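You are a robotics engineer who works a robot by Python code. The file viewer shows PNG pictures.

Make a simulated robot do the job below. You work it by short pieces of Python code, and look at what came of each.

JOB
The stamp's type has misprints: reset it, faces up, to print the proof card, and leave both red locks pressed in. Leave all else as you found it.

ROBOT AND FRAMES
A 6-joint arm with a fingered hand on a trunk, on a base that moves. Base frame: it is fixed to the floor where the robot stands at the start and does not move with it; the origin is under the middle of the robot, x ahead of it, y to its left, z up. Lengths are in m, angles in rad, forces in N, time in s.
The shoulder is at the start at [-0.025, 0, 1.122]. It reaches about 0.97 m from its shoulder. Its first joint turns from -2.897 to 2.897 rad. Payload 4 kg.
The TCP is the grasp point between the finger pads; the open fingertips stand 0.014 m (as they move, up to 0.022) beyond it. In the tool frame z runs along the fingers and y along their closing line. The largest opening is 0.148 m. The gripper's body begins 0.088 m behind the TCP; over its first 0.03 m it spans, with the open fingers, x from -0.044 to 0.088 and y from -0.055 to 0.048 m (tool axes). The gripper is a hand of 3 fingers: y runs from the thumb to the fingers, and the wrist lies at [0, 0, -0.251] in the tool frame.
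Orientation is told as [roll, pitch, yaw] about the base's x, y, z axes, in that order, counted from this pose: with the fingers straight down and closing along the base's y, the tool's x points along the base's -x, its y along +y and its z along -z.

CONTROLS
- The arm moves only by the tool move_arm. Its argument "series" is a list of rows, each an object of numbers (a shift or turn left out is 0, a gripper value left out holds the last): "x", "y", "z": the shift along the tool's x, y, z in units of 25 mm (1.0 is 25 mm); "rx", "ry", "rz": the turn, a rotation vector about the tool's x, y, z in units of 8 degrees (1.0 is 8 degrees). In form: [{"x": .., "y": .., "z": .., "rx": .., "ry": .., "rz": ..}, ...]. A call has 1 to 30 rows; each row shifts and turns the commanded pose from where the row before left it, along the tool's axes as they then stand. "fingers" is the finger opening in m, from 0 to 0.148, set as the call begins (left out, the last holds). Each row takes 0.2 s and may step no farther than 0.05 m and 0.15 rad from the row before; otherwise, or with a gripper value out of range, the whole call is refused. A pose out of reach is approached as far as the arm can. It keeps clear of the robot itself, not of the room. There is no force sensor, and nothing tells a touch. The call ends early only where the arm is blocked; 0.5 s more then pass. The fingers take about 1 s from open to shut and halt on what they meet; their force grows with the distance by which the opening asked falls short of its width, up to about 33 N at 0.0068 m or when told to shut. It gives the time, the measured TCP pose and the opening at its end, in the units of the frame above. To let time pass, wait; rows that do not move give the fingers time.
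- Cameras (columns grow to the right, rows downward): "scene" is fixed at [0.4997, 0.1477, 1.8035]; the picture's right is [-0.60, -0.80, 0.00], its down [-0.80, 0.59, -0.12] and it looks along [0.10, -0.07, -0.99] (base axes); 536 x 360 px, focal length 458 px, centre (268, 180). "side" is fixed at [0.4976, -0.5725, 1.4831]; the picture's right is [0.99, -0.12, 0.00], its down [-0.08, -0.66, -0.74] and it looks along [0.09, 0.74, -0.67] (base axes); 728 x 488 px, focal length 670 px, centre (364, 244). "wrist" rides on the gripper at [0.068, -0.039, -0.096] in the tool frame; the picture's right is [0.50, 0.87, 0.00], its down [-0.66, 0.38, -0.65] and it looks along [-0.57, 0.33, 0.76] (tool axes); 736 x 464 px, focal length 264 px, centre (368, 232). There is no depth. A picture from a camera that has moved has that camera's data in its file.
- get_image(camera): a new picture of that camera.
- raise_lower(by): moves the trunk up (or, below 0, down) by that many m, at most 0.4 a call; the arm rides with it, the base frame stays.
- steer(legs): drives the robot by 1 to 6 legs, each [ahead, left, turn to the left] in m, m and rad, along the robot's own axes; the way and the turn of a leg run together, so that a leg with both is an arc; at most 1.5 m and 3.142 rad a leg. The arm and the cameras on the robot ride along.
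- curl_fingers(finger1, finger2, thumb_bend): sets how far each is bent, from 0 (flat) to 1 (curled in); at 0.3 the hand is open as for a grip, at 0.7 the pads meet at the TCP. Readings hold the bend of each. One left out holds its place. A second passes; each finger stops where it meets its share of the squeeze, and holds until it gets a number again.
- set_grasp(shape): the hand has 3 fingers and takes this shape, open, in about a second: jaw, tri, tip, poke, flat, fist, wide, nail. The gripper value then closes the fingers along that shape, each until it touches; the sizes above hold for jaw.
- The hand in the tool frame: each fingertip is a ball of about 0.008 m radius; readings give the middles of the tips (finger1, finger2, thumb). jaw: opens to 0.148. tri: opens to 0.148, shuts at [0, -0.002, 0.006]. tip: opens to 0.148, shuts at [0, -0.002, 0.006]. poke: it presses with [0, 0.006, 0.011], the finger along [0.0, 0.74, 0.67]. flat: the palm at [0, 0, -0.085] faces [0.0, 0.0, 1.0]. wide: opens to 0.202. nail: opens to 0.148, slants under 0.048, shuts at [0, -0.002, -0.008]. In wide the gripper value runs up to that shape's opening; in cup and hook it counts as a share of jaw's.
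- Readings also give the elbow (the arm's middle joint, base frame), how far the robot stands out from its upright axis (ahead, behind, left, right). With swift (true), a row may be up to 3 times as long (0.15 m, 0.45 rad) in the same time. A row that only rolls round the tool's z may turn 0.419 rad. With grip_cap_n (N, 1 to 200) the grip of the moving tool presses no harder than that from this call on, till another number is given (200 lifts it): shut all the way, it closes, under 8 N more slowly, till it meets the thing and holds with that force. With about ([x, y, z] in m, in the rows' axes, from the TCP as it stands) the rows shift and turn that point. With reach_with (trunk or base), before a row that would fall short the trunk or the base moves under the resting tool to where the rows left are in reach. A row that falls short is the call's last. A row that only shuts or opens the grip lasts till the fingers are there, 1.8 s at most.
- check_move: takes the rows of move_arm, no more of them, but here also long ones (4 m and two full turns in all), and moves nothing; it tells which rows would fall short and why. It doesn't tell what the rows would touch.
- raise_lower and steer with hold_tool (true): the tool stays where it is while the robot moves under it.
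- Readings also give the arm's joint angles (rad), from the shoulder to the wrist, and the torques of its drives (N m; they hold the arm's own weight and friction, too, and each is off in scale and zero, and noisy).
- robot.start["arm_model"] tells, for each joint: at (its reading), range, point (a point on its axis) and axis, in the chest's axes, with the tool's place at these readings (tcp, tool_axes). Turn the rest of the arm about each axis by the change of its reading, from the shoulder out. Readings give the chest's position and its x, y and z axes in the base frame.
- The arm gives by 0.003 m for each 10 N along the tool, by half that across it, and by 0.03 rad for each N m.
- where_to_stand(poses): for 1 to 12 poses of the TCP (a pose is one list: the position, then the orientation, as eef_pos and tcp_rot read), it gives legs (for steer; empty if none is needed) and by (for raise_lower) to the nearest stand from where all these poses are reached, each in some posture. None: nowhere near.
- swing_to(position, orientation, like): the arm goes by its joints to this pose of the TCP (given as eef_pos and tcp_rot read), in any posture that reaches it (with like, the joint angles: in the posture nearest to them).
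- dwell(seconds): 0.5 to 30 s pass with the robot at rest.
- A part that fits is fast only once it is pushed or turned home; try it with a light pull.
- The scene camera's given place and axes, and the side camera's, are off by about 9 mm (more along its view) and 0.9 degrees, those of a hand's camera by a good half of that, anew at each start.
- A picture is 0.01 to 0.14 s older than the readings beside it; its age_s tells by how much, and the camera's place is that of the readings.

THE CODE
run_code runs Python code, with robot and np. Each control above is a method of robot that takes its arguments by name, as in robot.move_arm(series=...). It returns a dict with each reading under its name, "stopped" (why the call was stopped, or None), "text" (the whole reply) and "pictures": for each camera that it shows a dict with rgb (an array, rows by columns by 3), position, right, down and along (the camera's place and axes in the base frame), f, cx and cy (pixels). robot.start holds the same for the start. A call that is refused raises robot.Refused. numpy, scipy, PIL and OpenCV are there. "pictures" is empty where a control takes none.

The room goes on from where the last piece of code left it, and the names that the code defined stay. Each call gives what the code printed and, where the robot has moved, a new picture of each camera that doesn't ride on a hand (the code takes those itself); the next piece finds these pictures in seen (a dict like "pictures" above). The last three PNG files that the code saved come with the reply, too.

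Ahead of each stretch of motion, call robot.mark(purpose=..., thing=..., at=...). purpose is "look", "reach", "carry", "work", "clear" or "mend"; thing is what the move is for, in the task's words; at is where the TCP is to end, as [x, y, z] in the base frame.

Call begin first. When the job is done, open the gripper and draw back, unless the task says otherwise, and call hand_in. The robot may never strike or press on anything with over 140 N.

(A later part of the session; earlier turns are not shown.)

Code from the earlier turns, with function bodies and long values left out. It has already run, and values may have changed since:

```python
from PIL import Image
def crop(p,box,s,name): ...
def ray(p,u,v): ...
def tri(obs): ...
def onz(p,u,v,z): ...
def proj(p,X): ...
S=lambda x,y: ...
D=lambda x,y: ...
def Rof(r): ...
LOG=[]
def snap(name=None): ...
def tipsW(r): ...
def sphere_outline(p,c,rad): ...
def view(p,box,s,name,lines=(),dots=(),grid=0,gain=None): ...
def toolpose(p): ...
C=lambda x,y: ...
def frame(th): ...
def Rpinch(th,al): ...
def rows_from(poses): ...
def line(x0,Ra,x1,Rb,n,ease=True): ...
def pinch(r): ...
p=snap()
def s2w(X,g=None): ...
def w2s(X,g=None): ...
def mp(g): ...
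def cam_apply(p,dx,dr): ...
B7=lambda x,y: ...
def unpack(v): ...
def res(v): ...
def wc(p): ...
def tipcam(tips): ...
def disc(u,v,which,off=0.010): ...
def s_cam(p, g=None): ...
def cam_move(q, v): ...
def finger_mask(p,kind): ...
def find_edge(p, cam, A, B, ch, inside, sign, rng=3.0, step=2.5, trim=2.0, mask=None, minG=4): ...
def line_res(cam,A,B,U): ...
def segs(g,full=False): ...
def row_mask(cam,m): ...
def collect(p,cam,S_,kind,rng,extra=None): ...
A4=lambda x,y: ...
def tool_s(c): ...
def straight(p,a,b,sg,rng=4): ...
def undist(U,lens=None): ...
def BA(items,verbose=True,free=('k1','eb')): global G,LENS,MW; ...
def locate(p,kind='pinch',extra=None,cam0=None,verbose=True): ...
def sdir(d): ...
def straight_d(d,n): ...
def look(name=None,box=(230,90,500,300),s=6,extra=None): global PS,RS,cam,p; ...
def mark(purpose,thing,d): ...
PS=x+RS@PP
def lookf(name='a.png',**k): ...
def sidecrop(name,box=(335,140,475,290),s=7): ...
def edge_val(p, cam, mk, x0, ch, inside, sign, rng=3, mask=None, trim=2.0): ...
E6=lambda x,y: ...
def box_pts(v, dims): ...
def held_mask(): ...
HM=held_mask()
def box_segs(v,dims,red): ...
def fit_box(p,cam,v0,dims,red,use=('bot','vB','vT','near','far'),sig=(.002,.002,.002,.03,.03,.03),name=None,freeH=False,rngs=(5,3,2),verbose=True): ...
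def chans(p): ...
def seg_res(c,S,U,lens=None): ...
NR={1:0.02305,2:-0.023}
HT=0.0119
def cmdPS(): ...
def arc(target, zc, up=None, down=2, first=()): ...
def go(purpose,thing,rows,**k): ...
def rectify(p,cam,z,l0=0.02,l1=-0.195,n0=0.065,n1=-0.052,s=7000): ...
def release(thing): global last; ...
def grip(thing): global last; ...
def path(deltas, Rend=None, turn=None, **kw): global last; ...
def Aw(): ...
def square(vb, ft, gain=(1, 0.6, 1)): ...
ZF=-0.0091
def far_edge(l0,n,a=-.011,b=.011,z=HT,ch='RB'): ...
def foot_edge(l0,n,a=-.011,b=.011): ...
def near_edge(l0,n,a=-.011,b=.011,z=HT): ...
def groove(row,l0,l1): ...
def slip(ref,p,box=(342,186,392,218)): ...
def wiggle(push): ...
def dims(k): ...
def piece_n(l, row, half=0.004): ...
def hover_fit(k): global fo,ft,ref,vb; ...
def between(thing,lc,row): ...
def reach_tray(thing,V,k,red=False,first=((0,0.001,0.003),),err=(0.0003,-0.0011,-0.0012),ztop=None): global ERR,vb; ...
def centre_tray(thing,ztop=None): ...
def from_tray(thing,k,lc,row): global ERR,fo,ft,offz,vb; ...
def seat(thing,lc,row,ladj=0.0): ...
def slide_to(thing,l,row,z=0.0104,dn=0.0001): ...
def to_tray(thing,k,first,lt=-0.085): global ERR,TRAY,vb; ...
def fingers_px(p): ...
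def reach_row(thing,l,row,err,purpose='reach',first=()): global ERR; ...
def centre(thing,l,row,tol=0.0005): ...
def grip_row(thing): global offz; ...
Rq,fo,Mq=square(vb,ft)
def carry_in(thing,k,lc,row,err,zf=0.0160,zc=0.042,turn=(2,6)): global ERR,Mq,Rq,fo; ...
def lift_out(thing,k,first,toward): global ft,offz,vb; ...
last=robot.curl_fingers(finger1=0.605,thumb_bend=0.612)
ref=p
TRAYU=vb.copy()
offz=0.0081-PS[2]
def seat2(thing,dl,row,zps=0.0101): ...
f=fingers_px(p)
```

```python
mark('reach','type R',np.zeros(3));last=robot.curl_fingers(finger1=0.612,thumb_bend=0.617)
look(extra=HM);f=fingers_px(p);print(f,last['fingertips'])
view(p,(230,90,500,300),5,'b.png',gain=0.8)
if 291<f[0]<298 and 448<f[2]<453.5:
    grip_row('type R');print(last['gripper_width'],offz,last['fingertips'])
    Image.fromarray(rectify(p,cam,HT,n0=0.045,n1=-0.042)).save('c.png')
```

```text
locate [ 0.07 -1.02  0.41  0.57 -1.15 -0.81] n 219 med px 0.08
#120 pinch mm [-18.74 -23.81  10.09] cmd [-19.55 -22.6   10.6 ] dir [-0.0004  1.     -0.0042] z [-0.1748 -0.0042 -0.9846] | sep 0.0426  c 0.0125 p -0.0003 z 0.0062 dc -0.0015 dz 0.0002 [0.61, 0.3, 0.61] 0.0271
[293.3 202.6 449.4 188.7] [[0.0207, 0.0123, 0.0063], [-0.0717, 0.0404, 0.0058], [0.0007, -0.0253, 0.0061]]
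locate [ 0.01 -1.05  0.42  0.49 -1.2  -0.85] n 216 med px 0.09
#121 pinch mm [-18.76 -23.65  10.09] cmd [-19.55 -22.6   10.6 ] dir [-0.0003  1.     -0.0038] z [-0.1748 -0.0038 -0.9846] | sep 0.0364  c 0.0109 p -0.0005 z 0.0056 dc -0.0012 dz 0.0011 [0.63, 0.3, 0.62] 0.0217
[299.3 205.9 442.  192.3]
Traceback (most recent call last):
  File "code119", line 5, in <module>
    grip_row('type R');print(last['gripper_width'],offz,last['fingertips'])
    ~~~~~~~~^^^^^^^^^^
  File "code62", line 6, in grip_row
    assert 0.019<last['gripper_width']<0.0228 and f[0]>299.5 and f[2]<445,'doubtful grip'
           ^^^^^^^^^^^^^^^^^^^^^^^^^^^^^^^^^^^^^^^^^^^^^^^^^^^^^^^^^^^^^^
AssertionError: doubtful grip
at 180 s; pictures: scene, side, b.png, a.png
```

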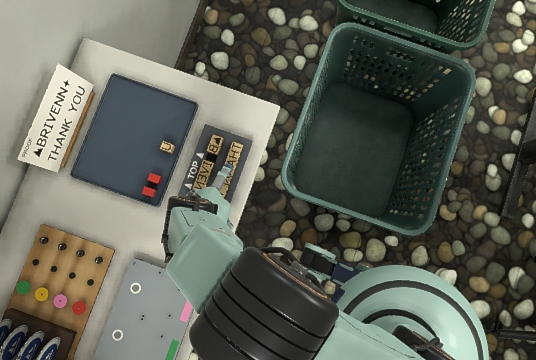

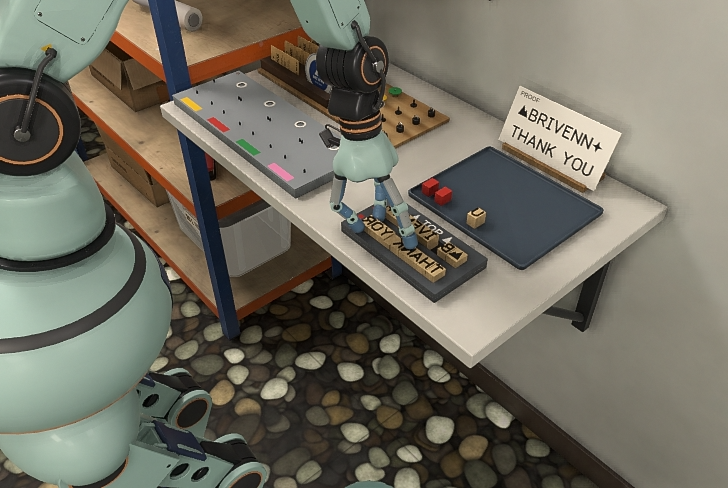

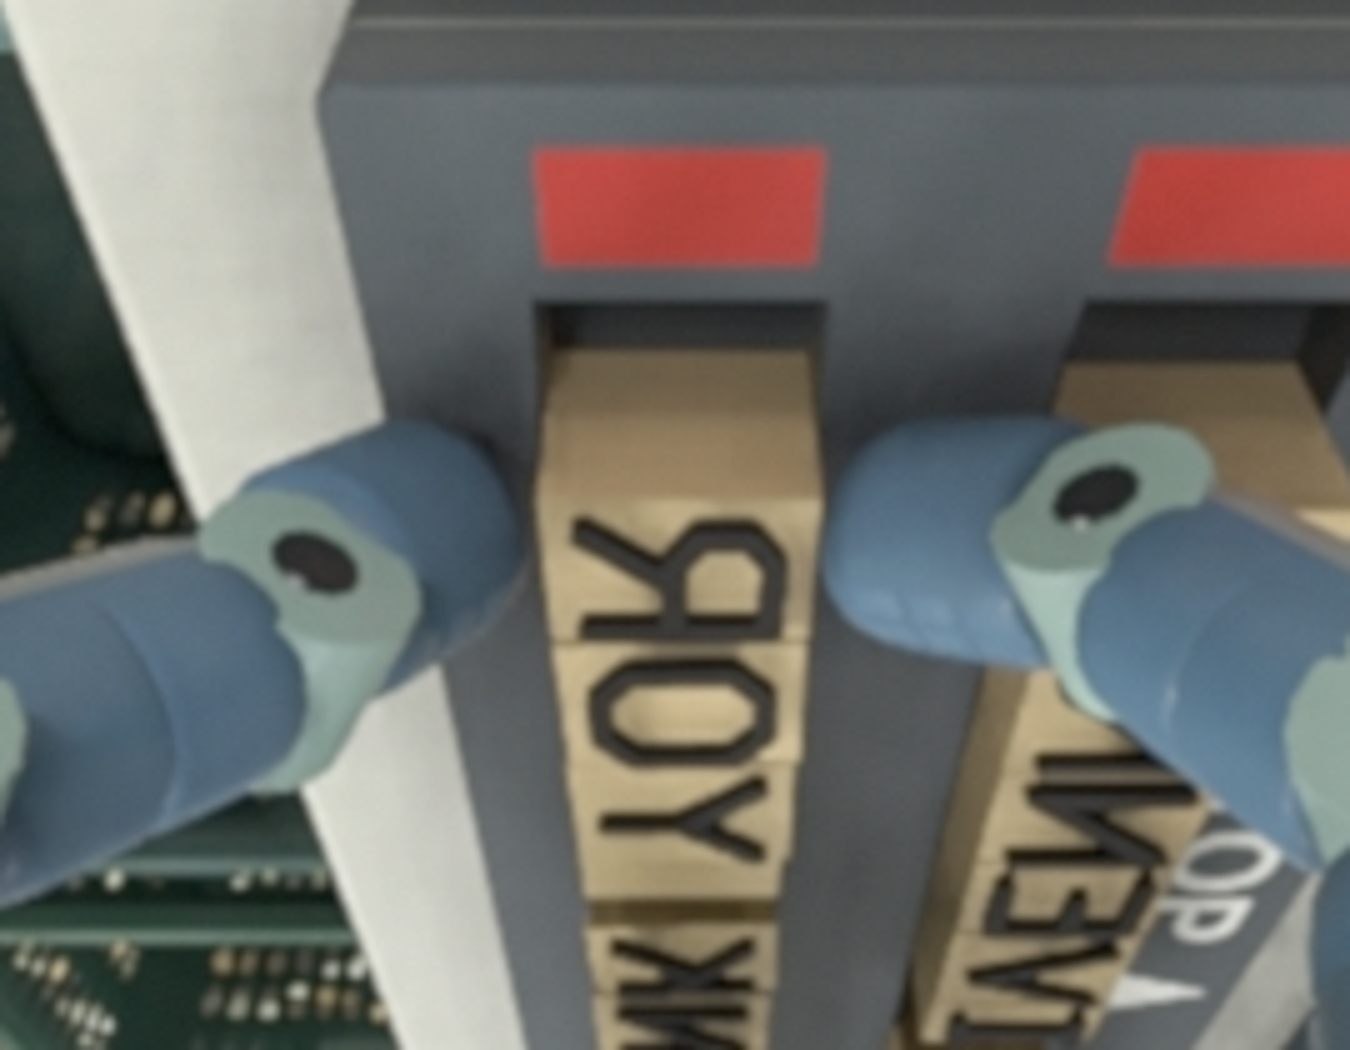

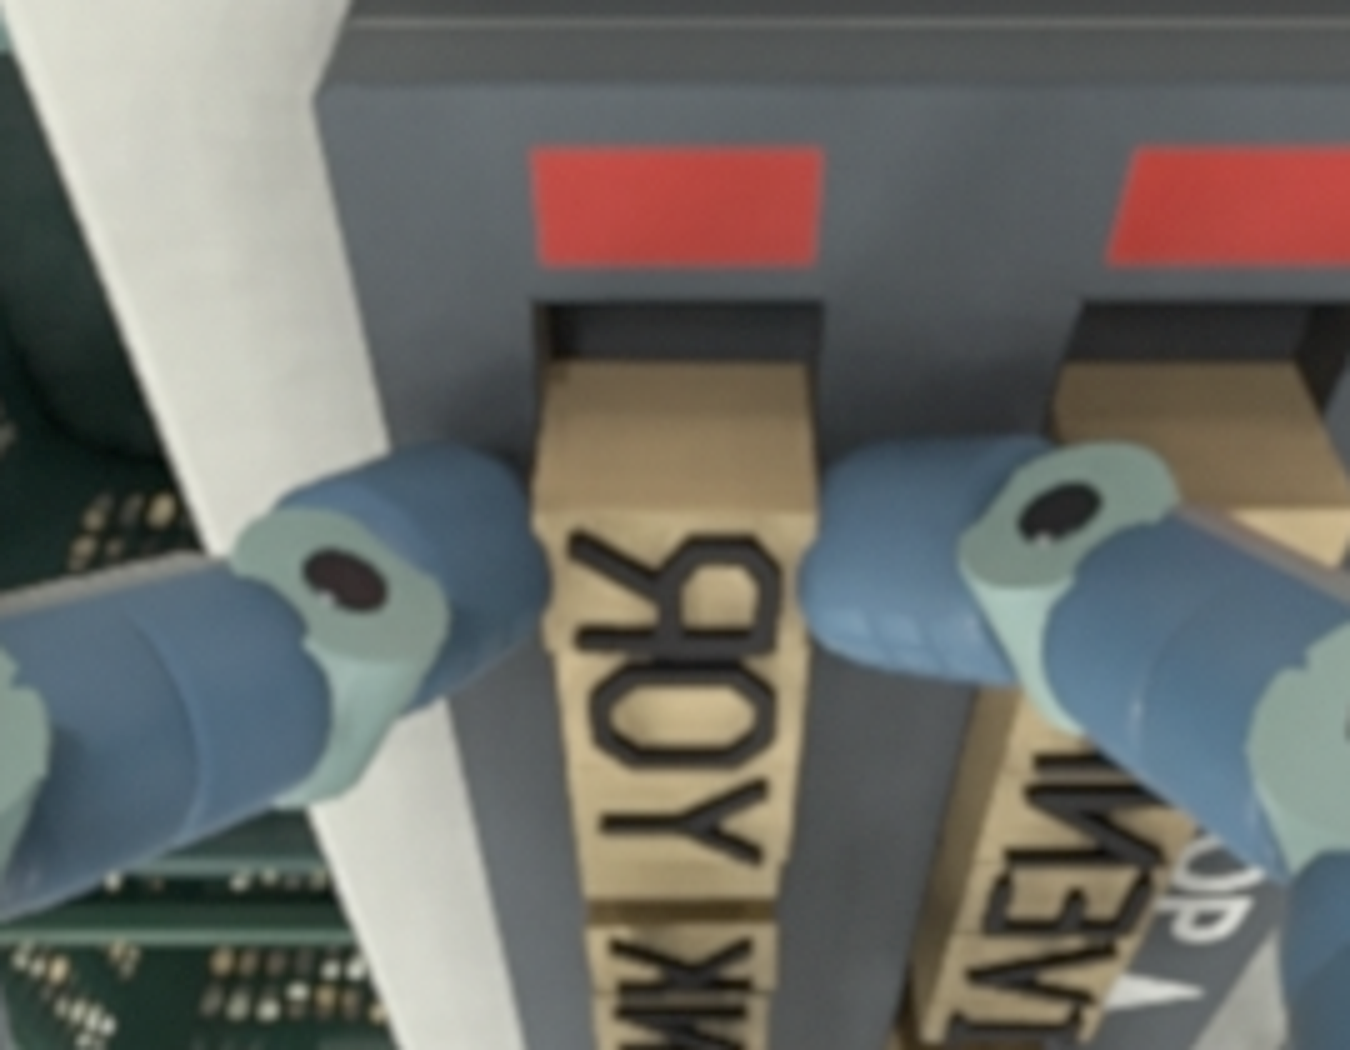

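```python
lift_out('type R','R',[(0.0012,0.0001,0.0015),(0.0022,0.0002,0.006)],(-0.030,0.018,0))
```

```text
locate [-0.81 -0.42  0.2  -0.3   0.53 -0.64] n 242 med px 0.06
#122 pinch mm [-47.19  -6.18  40.17] cmd [-47.35  -4.4   41.6 ] dir [-0.0002  1.     -0.0056] z [-0.1735 -0.0056 -0.9848] | sep 0.0364  c 0.0109 p -0.0005 z 0.0056 dc -0.0012 dz 0.0011 [0.64, 0.3, 0.62] 0.0214
box top [-49.69  -6.85  41.82] rot deg [0.11 0.14 1.06] H 21.00 foot [-49.74  -6.8   20.82] bot:0.01/0.20(30) vB:-0.03/0.40(6) vT:-0.02/0.13(10) near:-0.02/0.34(14)
off [-2.4975 -0.6674  1.6465] 0.0016061638169433214 0.0214
at 182 s; pictures: scene, side, b.png, c.png
```

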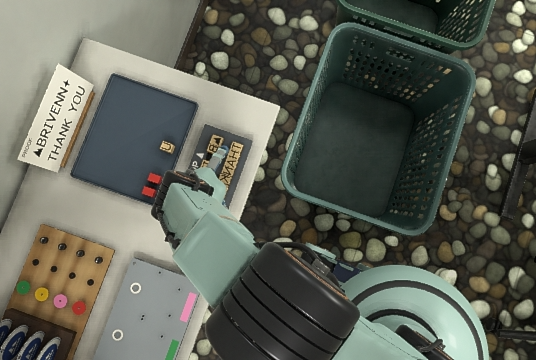

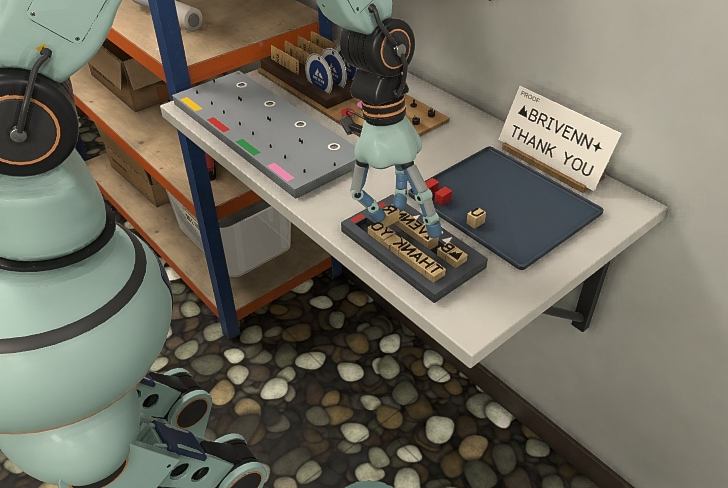

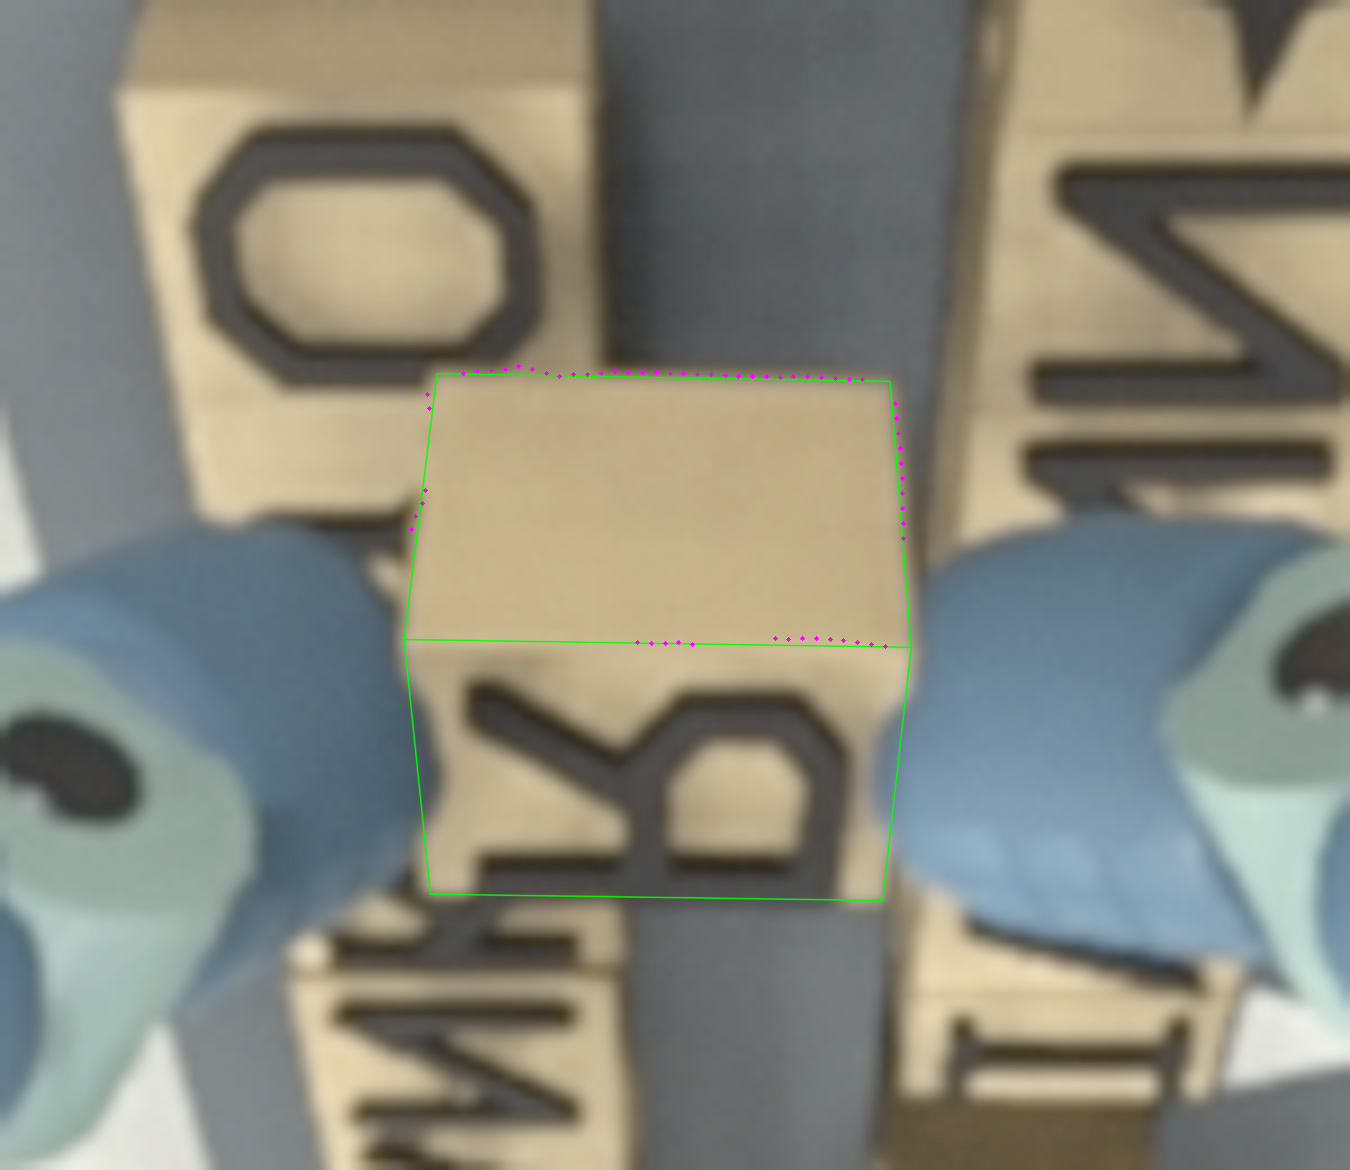

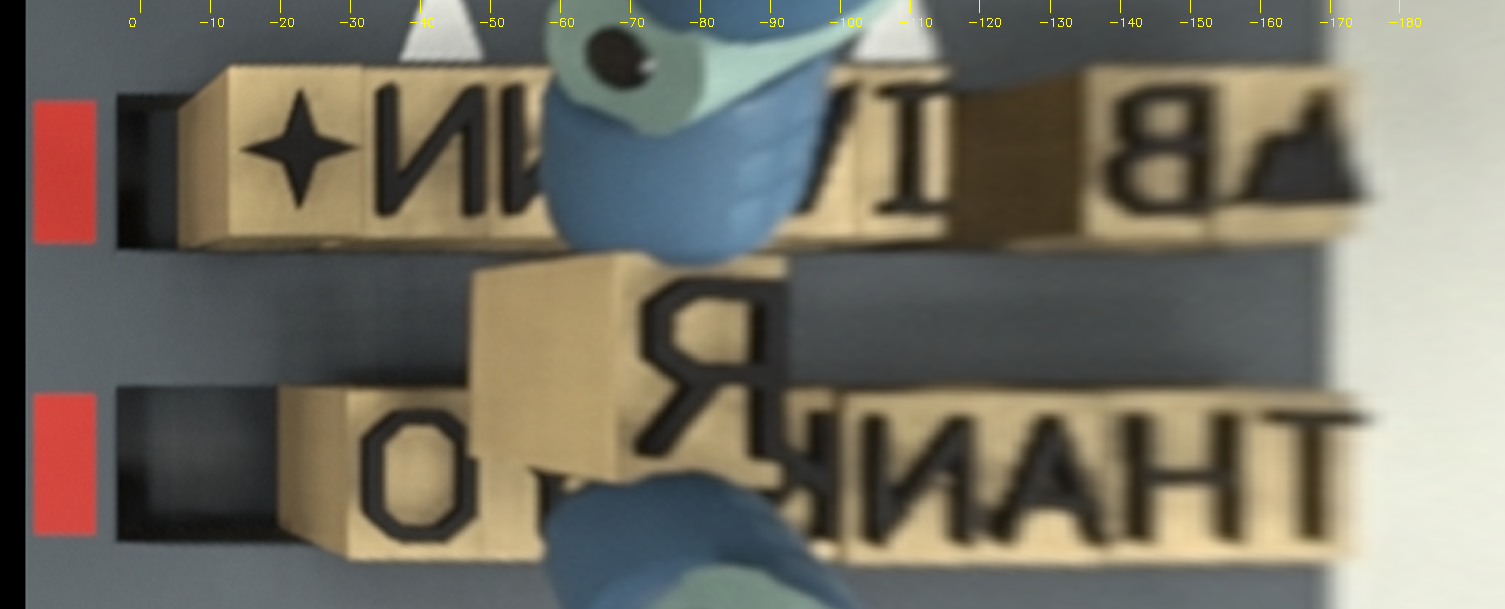

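```python
for i in (113,116,117):
    pp,cc=LOG[i]['pic'],LOG[i]['cam']
    print(i,'B near',edge_val(pp,cc,lambda x:((x,NR[1]-.011,HT),(x,NR[1]+.011,HT)),-0.1355,'R',(-0.144,NR[1],HT),1,trim=1.))
print('O near',near_edge(-0.030,NR[2]),foot_edge(-0.030,NR[2],a=-.009,b=.009),'star',near_edge(-0.0127,NR[1]),foot_edge(-0.0127,NR[1],a=-.009,b=.009))
lc=-0.1251
carry_in('type R','R',lc,1,[0.0003,-0.0005,-0.0010],zc=0.040,zf=0.0163,turn=(0,3))
```

```text
113 B near (np.float64(-135.44), 15)
116 B near (np.float64(-135.44), 24)
117 B near (np.float64(-135.46), 23)
O near (np.float64(-29.75), 18) (np.float64(-29.77), 22) star (np.float64(-12.75), 34) (np.float64(-12.8), 25)
locate [-0.52 -0.47 -0.95  0.73 -0.9   0.15] n 149 med px 0.06
#123 pinch mm [-121.95   23.59   36.35] cmd [-122.87   24.17   36.66] dir [ 0.0172  0.9998 -0.0038] z [-0.1738 -0.0008 -0.9848] | sep 0.0364  c 0.0109 p -0.0005 z 0.0056 dc -0.0012 dz 0.0011 [0.64, 0.3, 0.62] 0.0214
box top [-124.43   23.1    38.17] rot deg [-0.27 -0.46  0.11] H 21.00 foot [-124.26   23.01   17.17] bot:-0.02/0.15(30) vB:-0.08/0.08(11) vT:-0.08/0.08(11) near:-0.00/0.39(18)
act-cmd [ 0.9148 -0.5802 -0.3072] foot pred [-124.4852   22.9698   16.9928]
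at 183 s; pictures: scene, side, b.png, c.png
```

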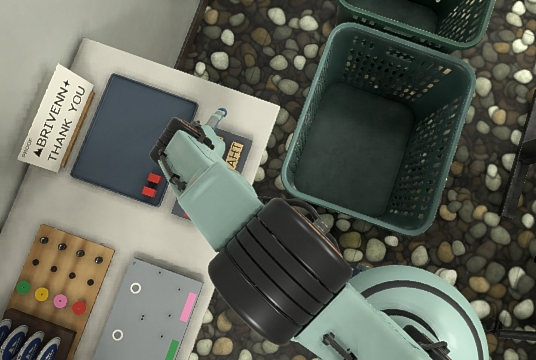

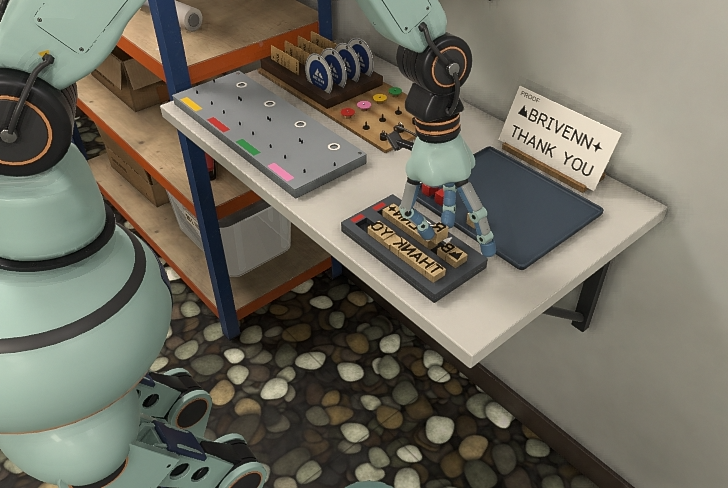

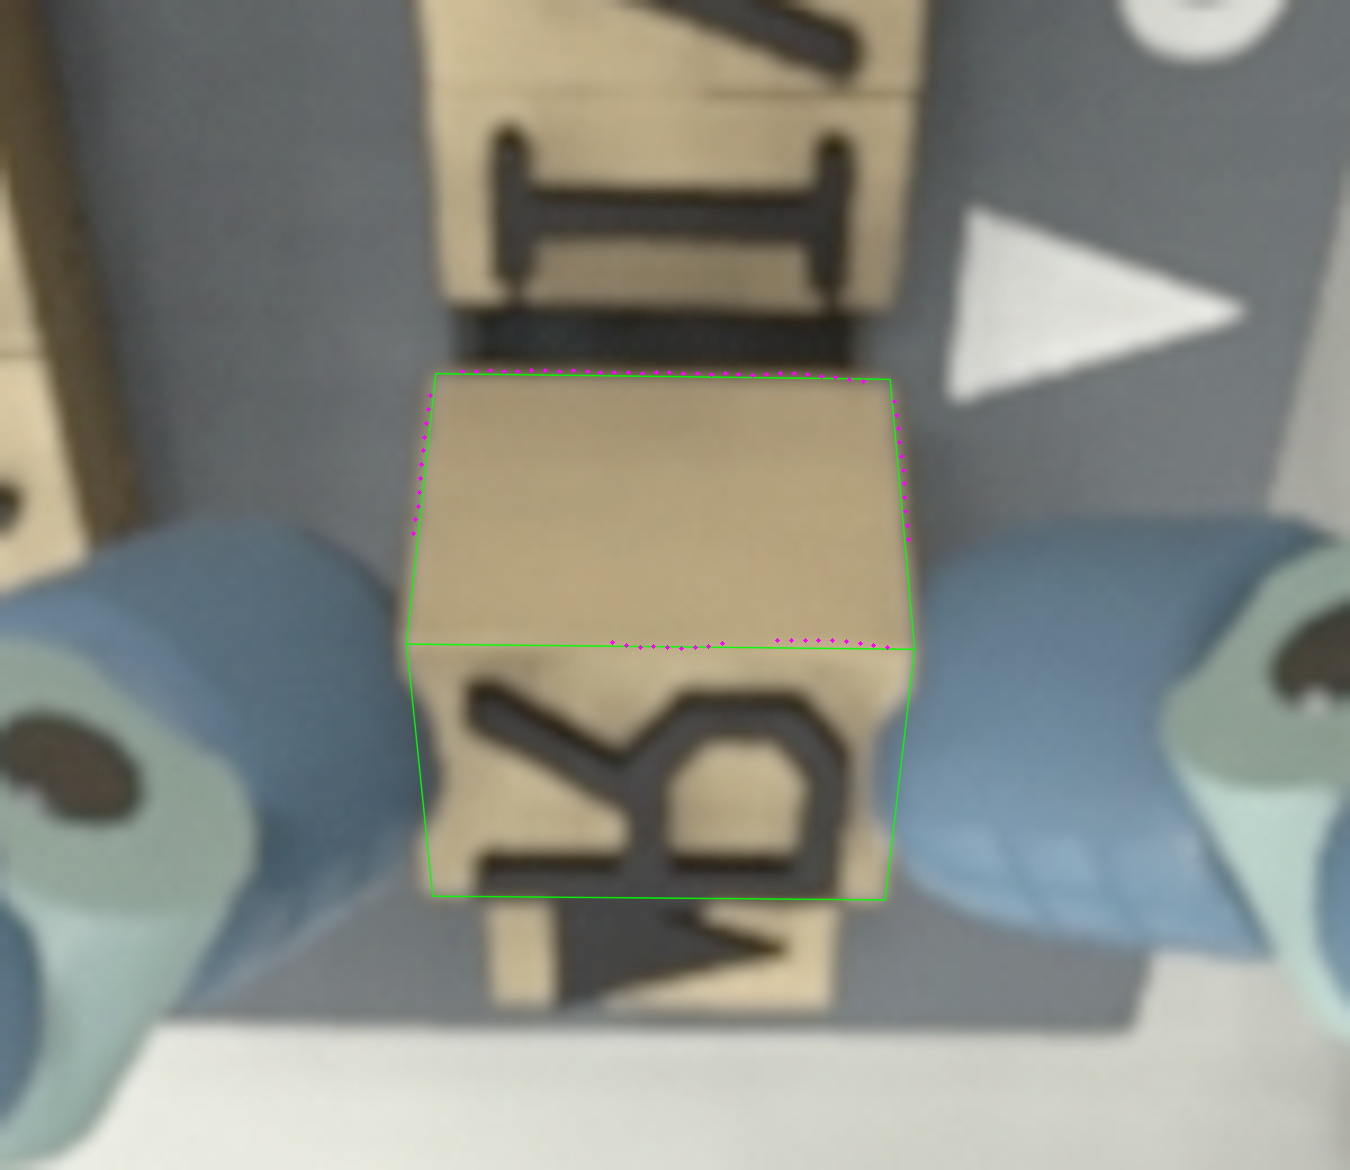

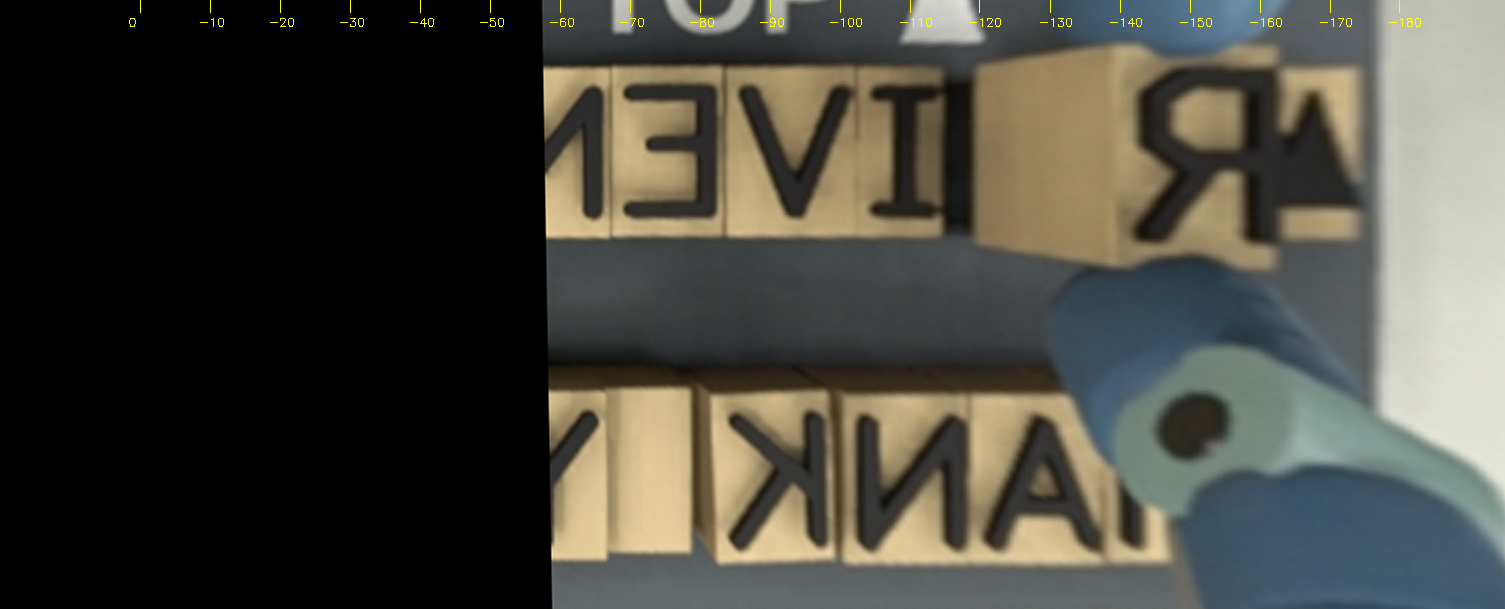

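```python
between('type R',-0.1249,1)
```

```text
d [ -0.5264  -0.0386 -14.8795]
locate [-1.2   0.2   0.32  0.73 -1.71 -0.16] n 122 med px 0.07
#124 pinch mm [-122.94   23.44   21.02] cmd [-123.39   24.13   21.78] dir [ 0.0174  0.9998 -0.006 ] z [-0.1726 -0.0029 -0.985 ] | sep 0.0364  c 0.0109 p -0.0005 z 0.0056 dc -0.0012 dz 0.0011 [0.64, 0.3, 0.62] 0.0214
act-cmd [ 0.4551 -0.6853 -0.761 ] foot pred [-125.3597   22.8449    1.7462]
slip px [0.04 0.1 ] deg 0.10 cc 0.983
at 184 s; pictures: scene, side, a.png
```

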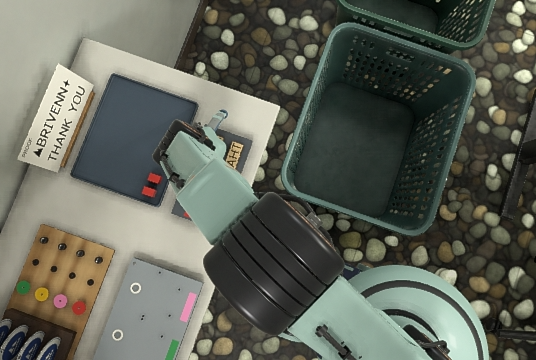

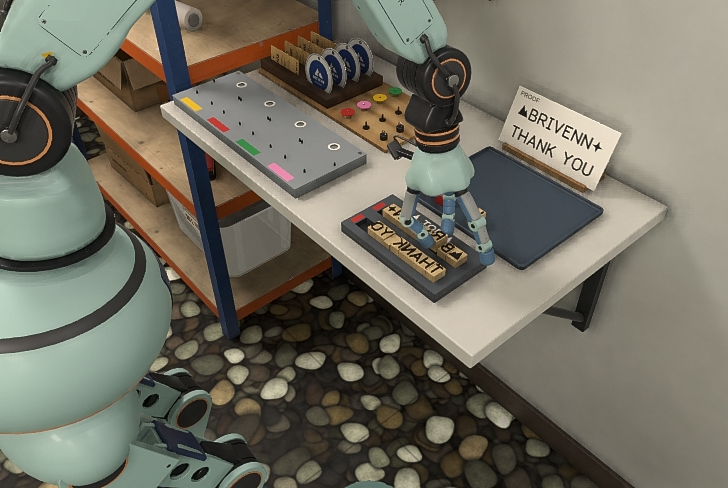

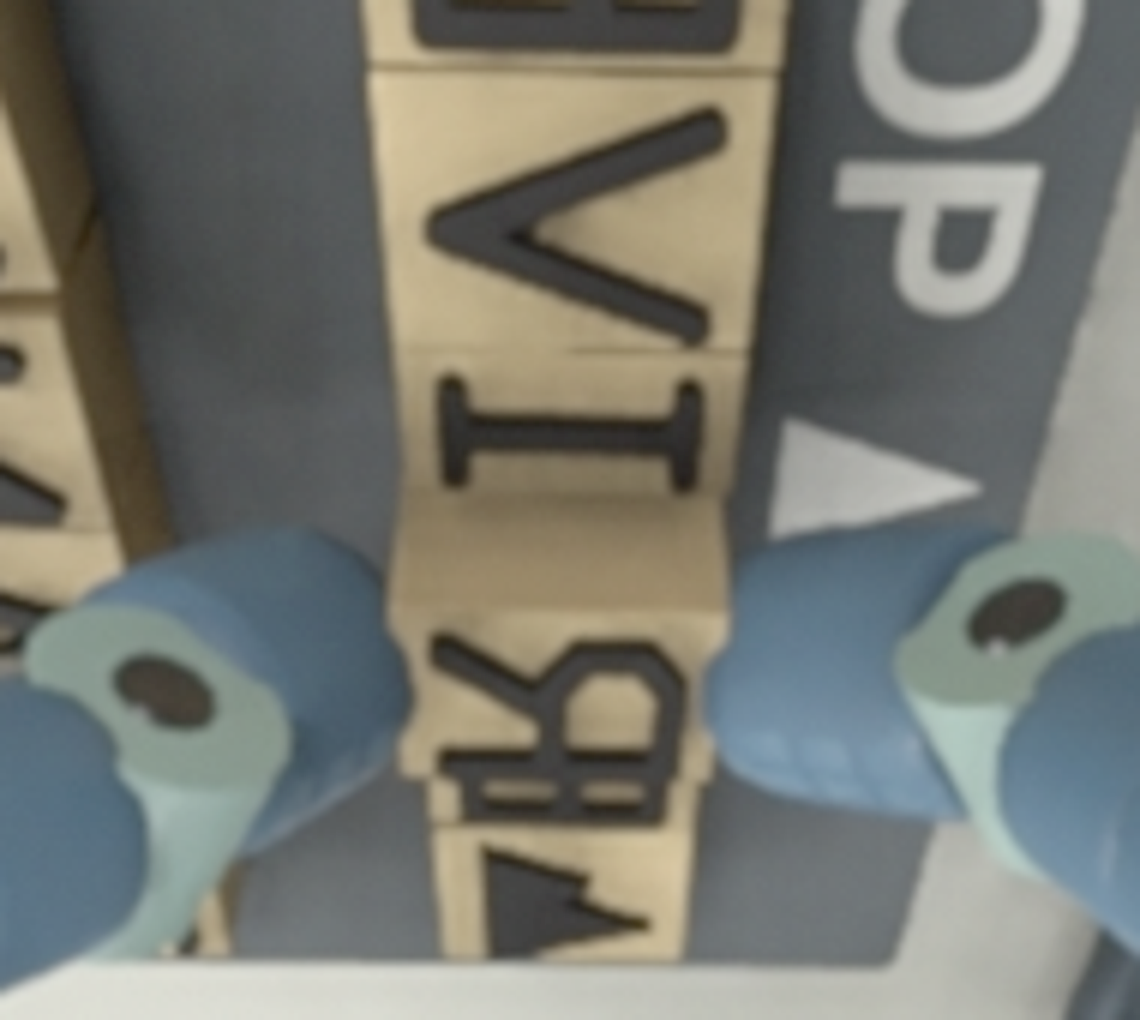

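```python
seat2('type R',-0.0018,1,zps=0.0103)
```

```text
d [ -1.8      0.2051 -10.7154]
locate [-0.61 -0.02 -0.31  1.28  0.9   0.16] n 129 med px 0.04
#125 pinch mm [-125.02   23.2    10.4 ] cmd [-125.19   24.33   11.06] dir [ 0.0172  0.9998 -0.0046] z [-0.174  -0.0016 -0.9847] | sep 0.0364  c 0.0109 p -0.0005 z 0.0056 dc -0.0012 dz 0.0011 [0.64, 0.3, 0.62] 0.0214
act-cmd [ 0.1736 -1.1332 -0.6646] foot pred [-127.4411   22.6021   -8.8728]
slip px [0.25 0.42] deg 0.60 cc 0.880
locate [-0.58 -0.03 -0.3   1.23  1.28  0.05] n 129 med px 0.04
#126 pinch mm [-125.04   23.04   10.43] cmd [-125.19   24.33   11.06] dir [ 0.0173  0.9998 -0.0049] z [-0.1743 -0.0018 -0.9847] | sep 0.0445  c 0.0128 p -0.0001 z 0.0059 dc 0.0002 dz 0.0010 [0.6, 0.3, 0.6] 0.0308
[289.6 201.7 455.9 186.4]
at 187 s; pictures: scene, side, a.png, c.png
```

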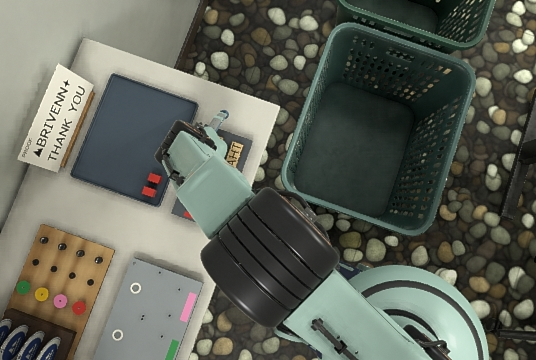

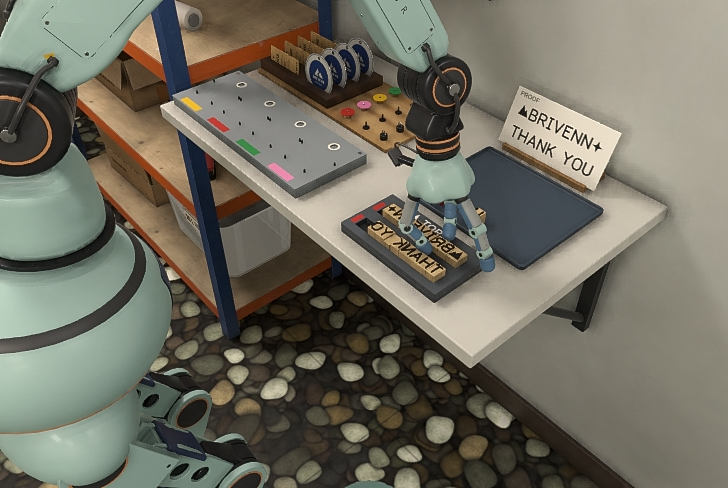

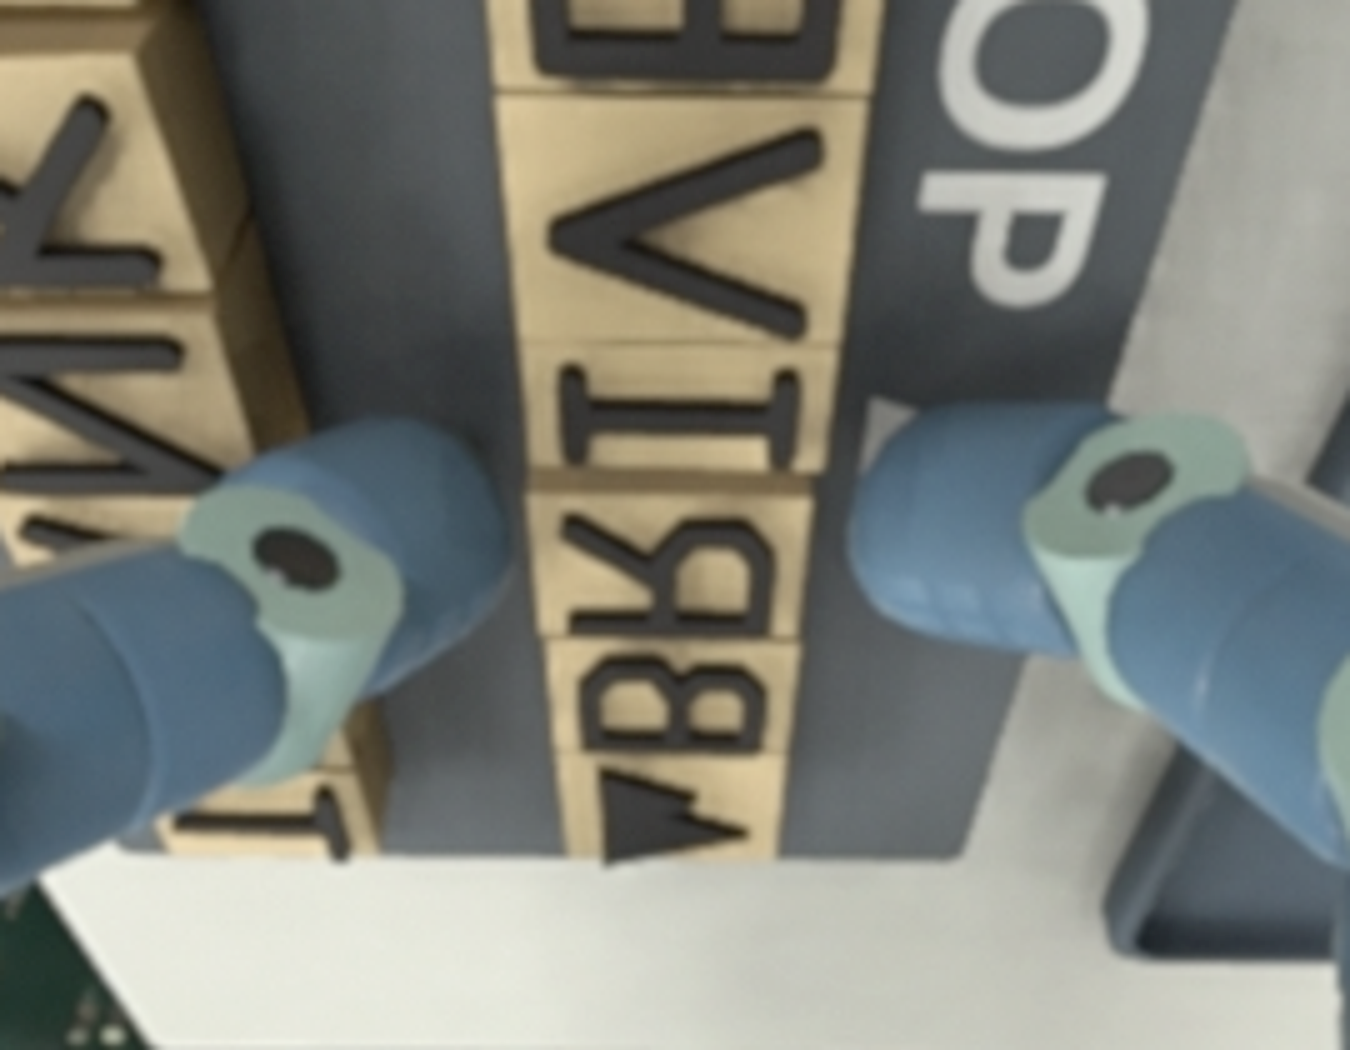

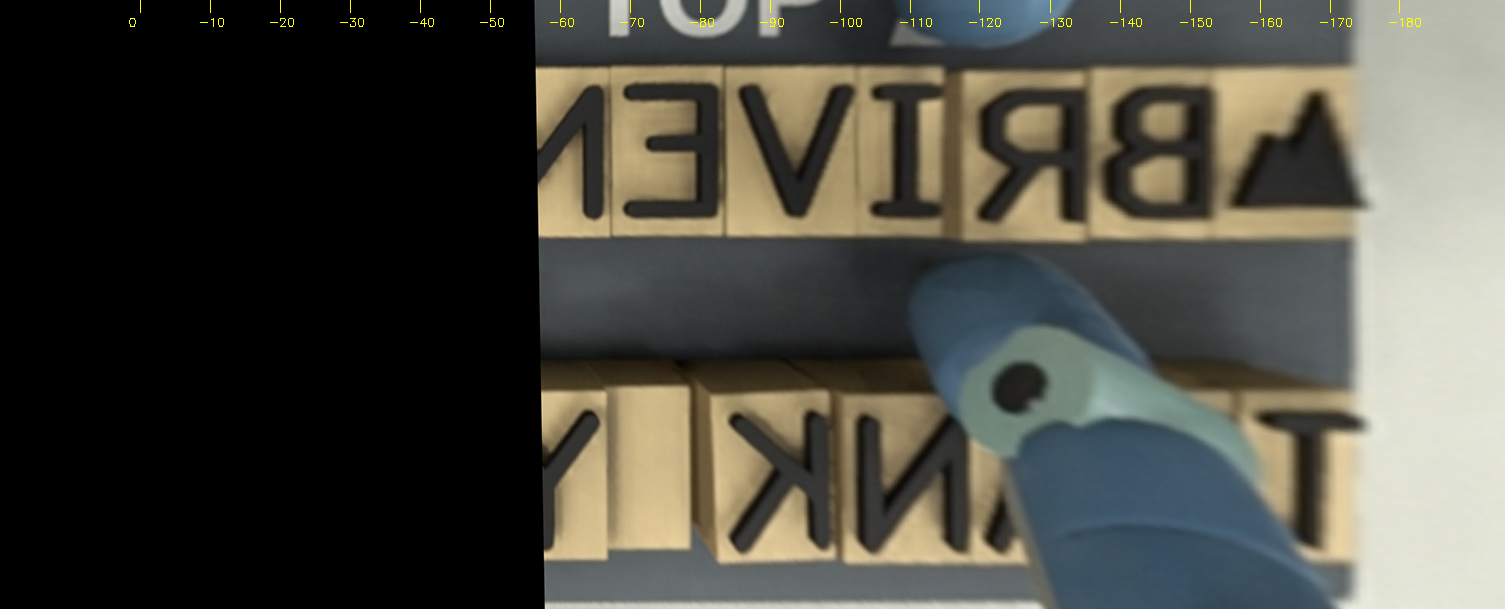

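```python
V=TRAYU.copy();V[2]=0.0083;V[3:5]=0;V[5]=0.005
reach_tray('type U',V,'U',first=((0,-0.0008,0.003),),err=(-0.0003,-0.0010,-0.0009),ztop=0.0082)
print(fingers_px(p),last['gripper_width'])
view(p,(230,90,500,300),5,'a.png',gain=0.8)
```

```text
locate [-0.66  0.15  0.19 -1.95 -1.95  4.49] n 77 med px 0.13
#127 pinch mm [-114.74  121.98    6.26] cmd [-114.17  122.29    7.5 ] dir [-0.0145  0.9999 -0.0011] z [-0.171  -0.0036 -0.9853] | sep 0.0445  c 0.0128 p -0.0001 z 0.0059 dc 0.0002 dz 0.0010 [0.6, 0.3, 0.6] 0.031
act-cmd [-0.5641 -0.3178 -1.2427]
box top [-115.38  120.92    8.49] rot deg [-0.03  0.08  1.06] H 21.00 foot [-115.41  120.91  -12.51] bot:0.07/0.08(31) vB:0.00/0.09(11) vT:-0.08/0.08(11) near:-0.02/0.23(35) far:0.16/0.21(31) tB:-0.25/0.09(16) tT:-0.19/0.07(16)
off [-0.6419 -1.0543  2.2306]
[288.1 201.1 455.9 186.1] 0.031
at 189 s; pictures: scene, side, b.png, a.png
```

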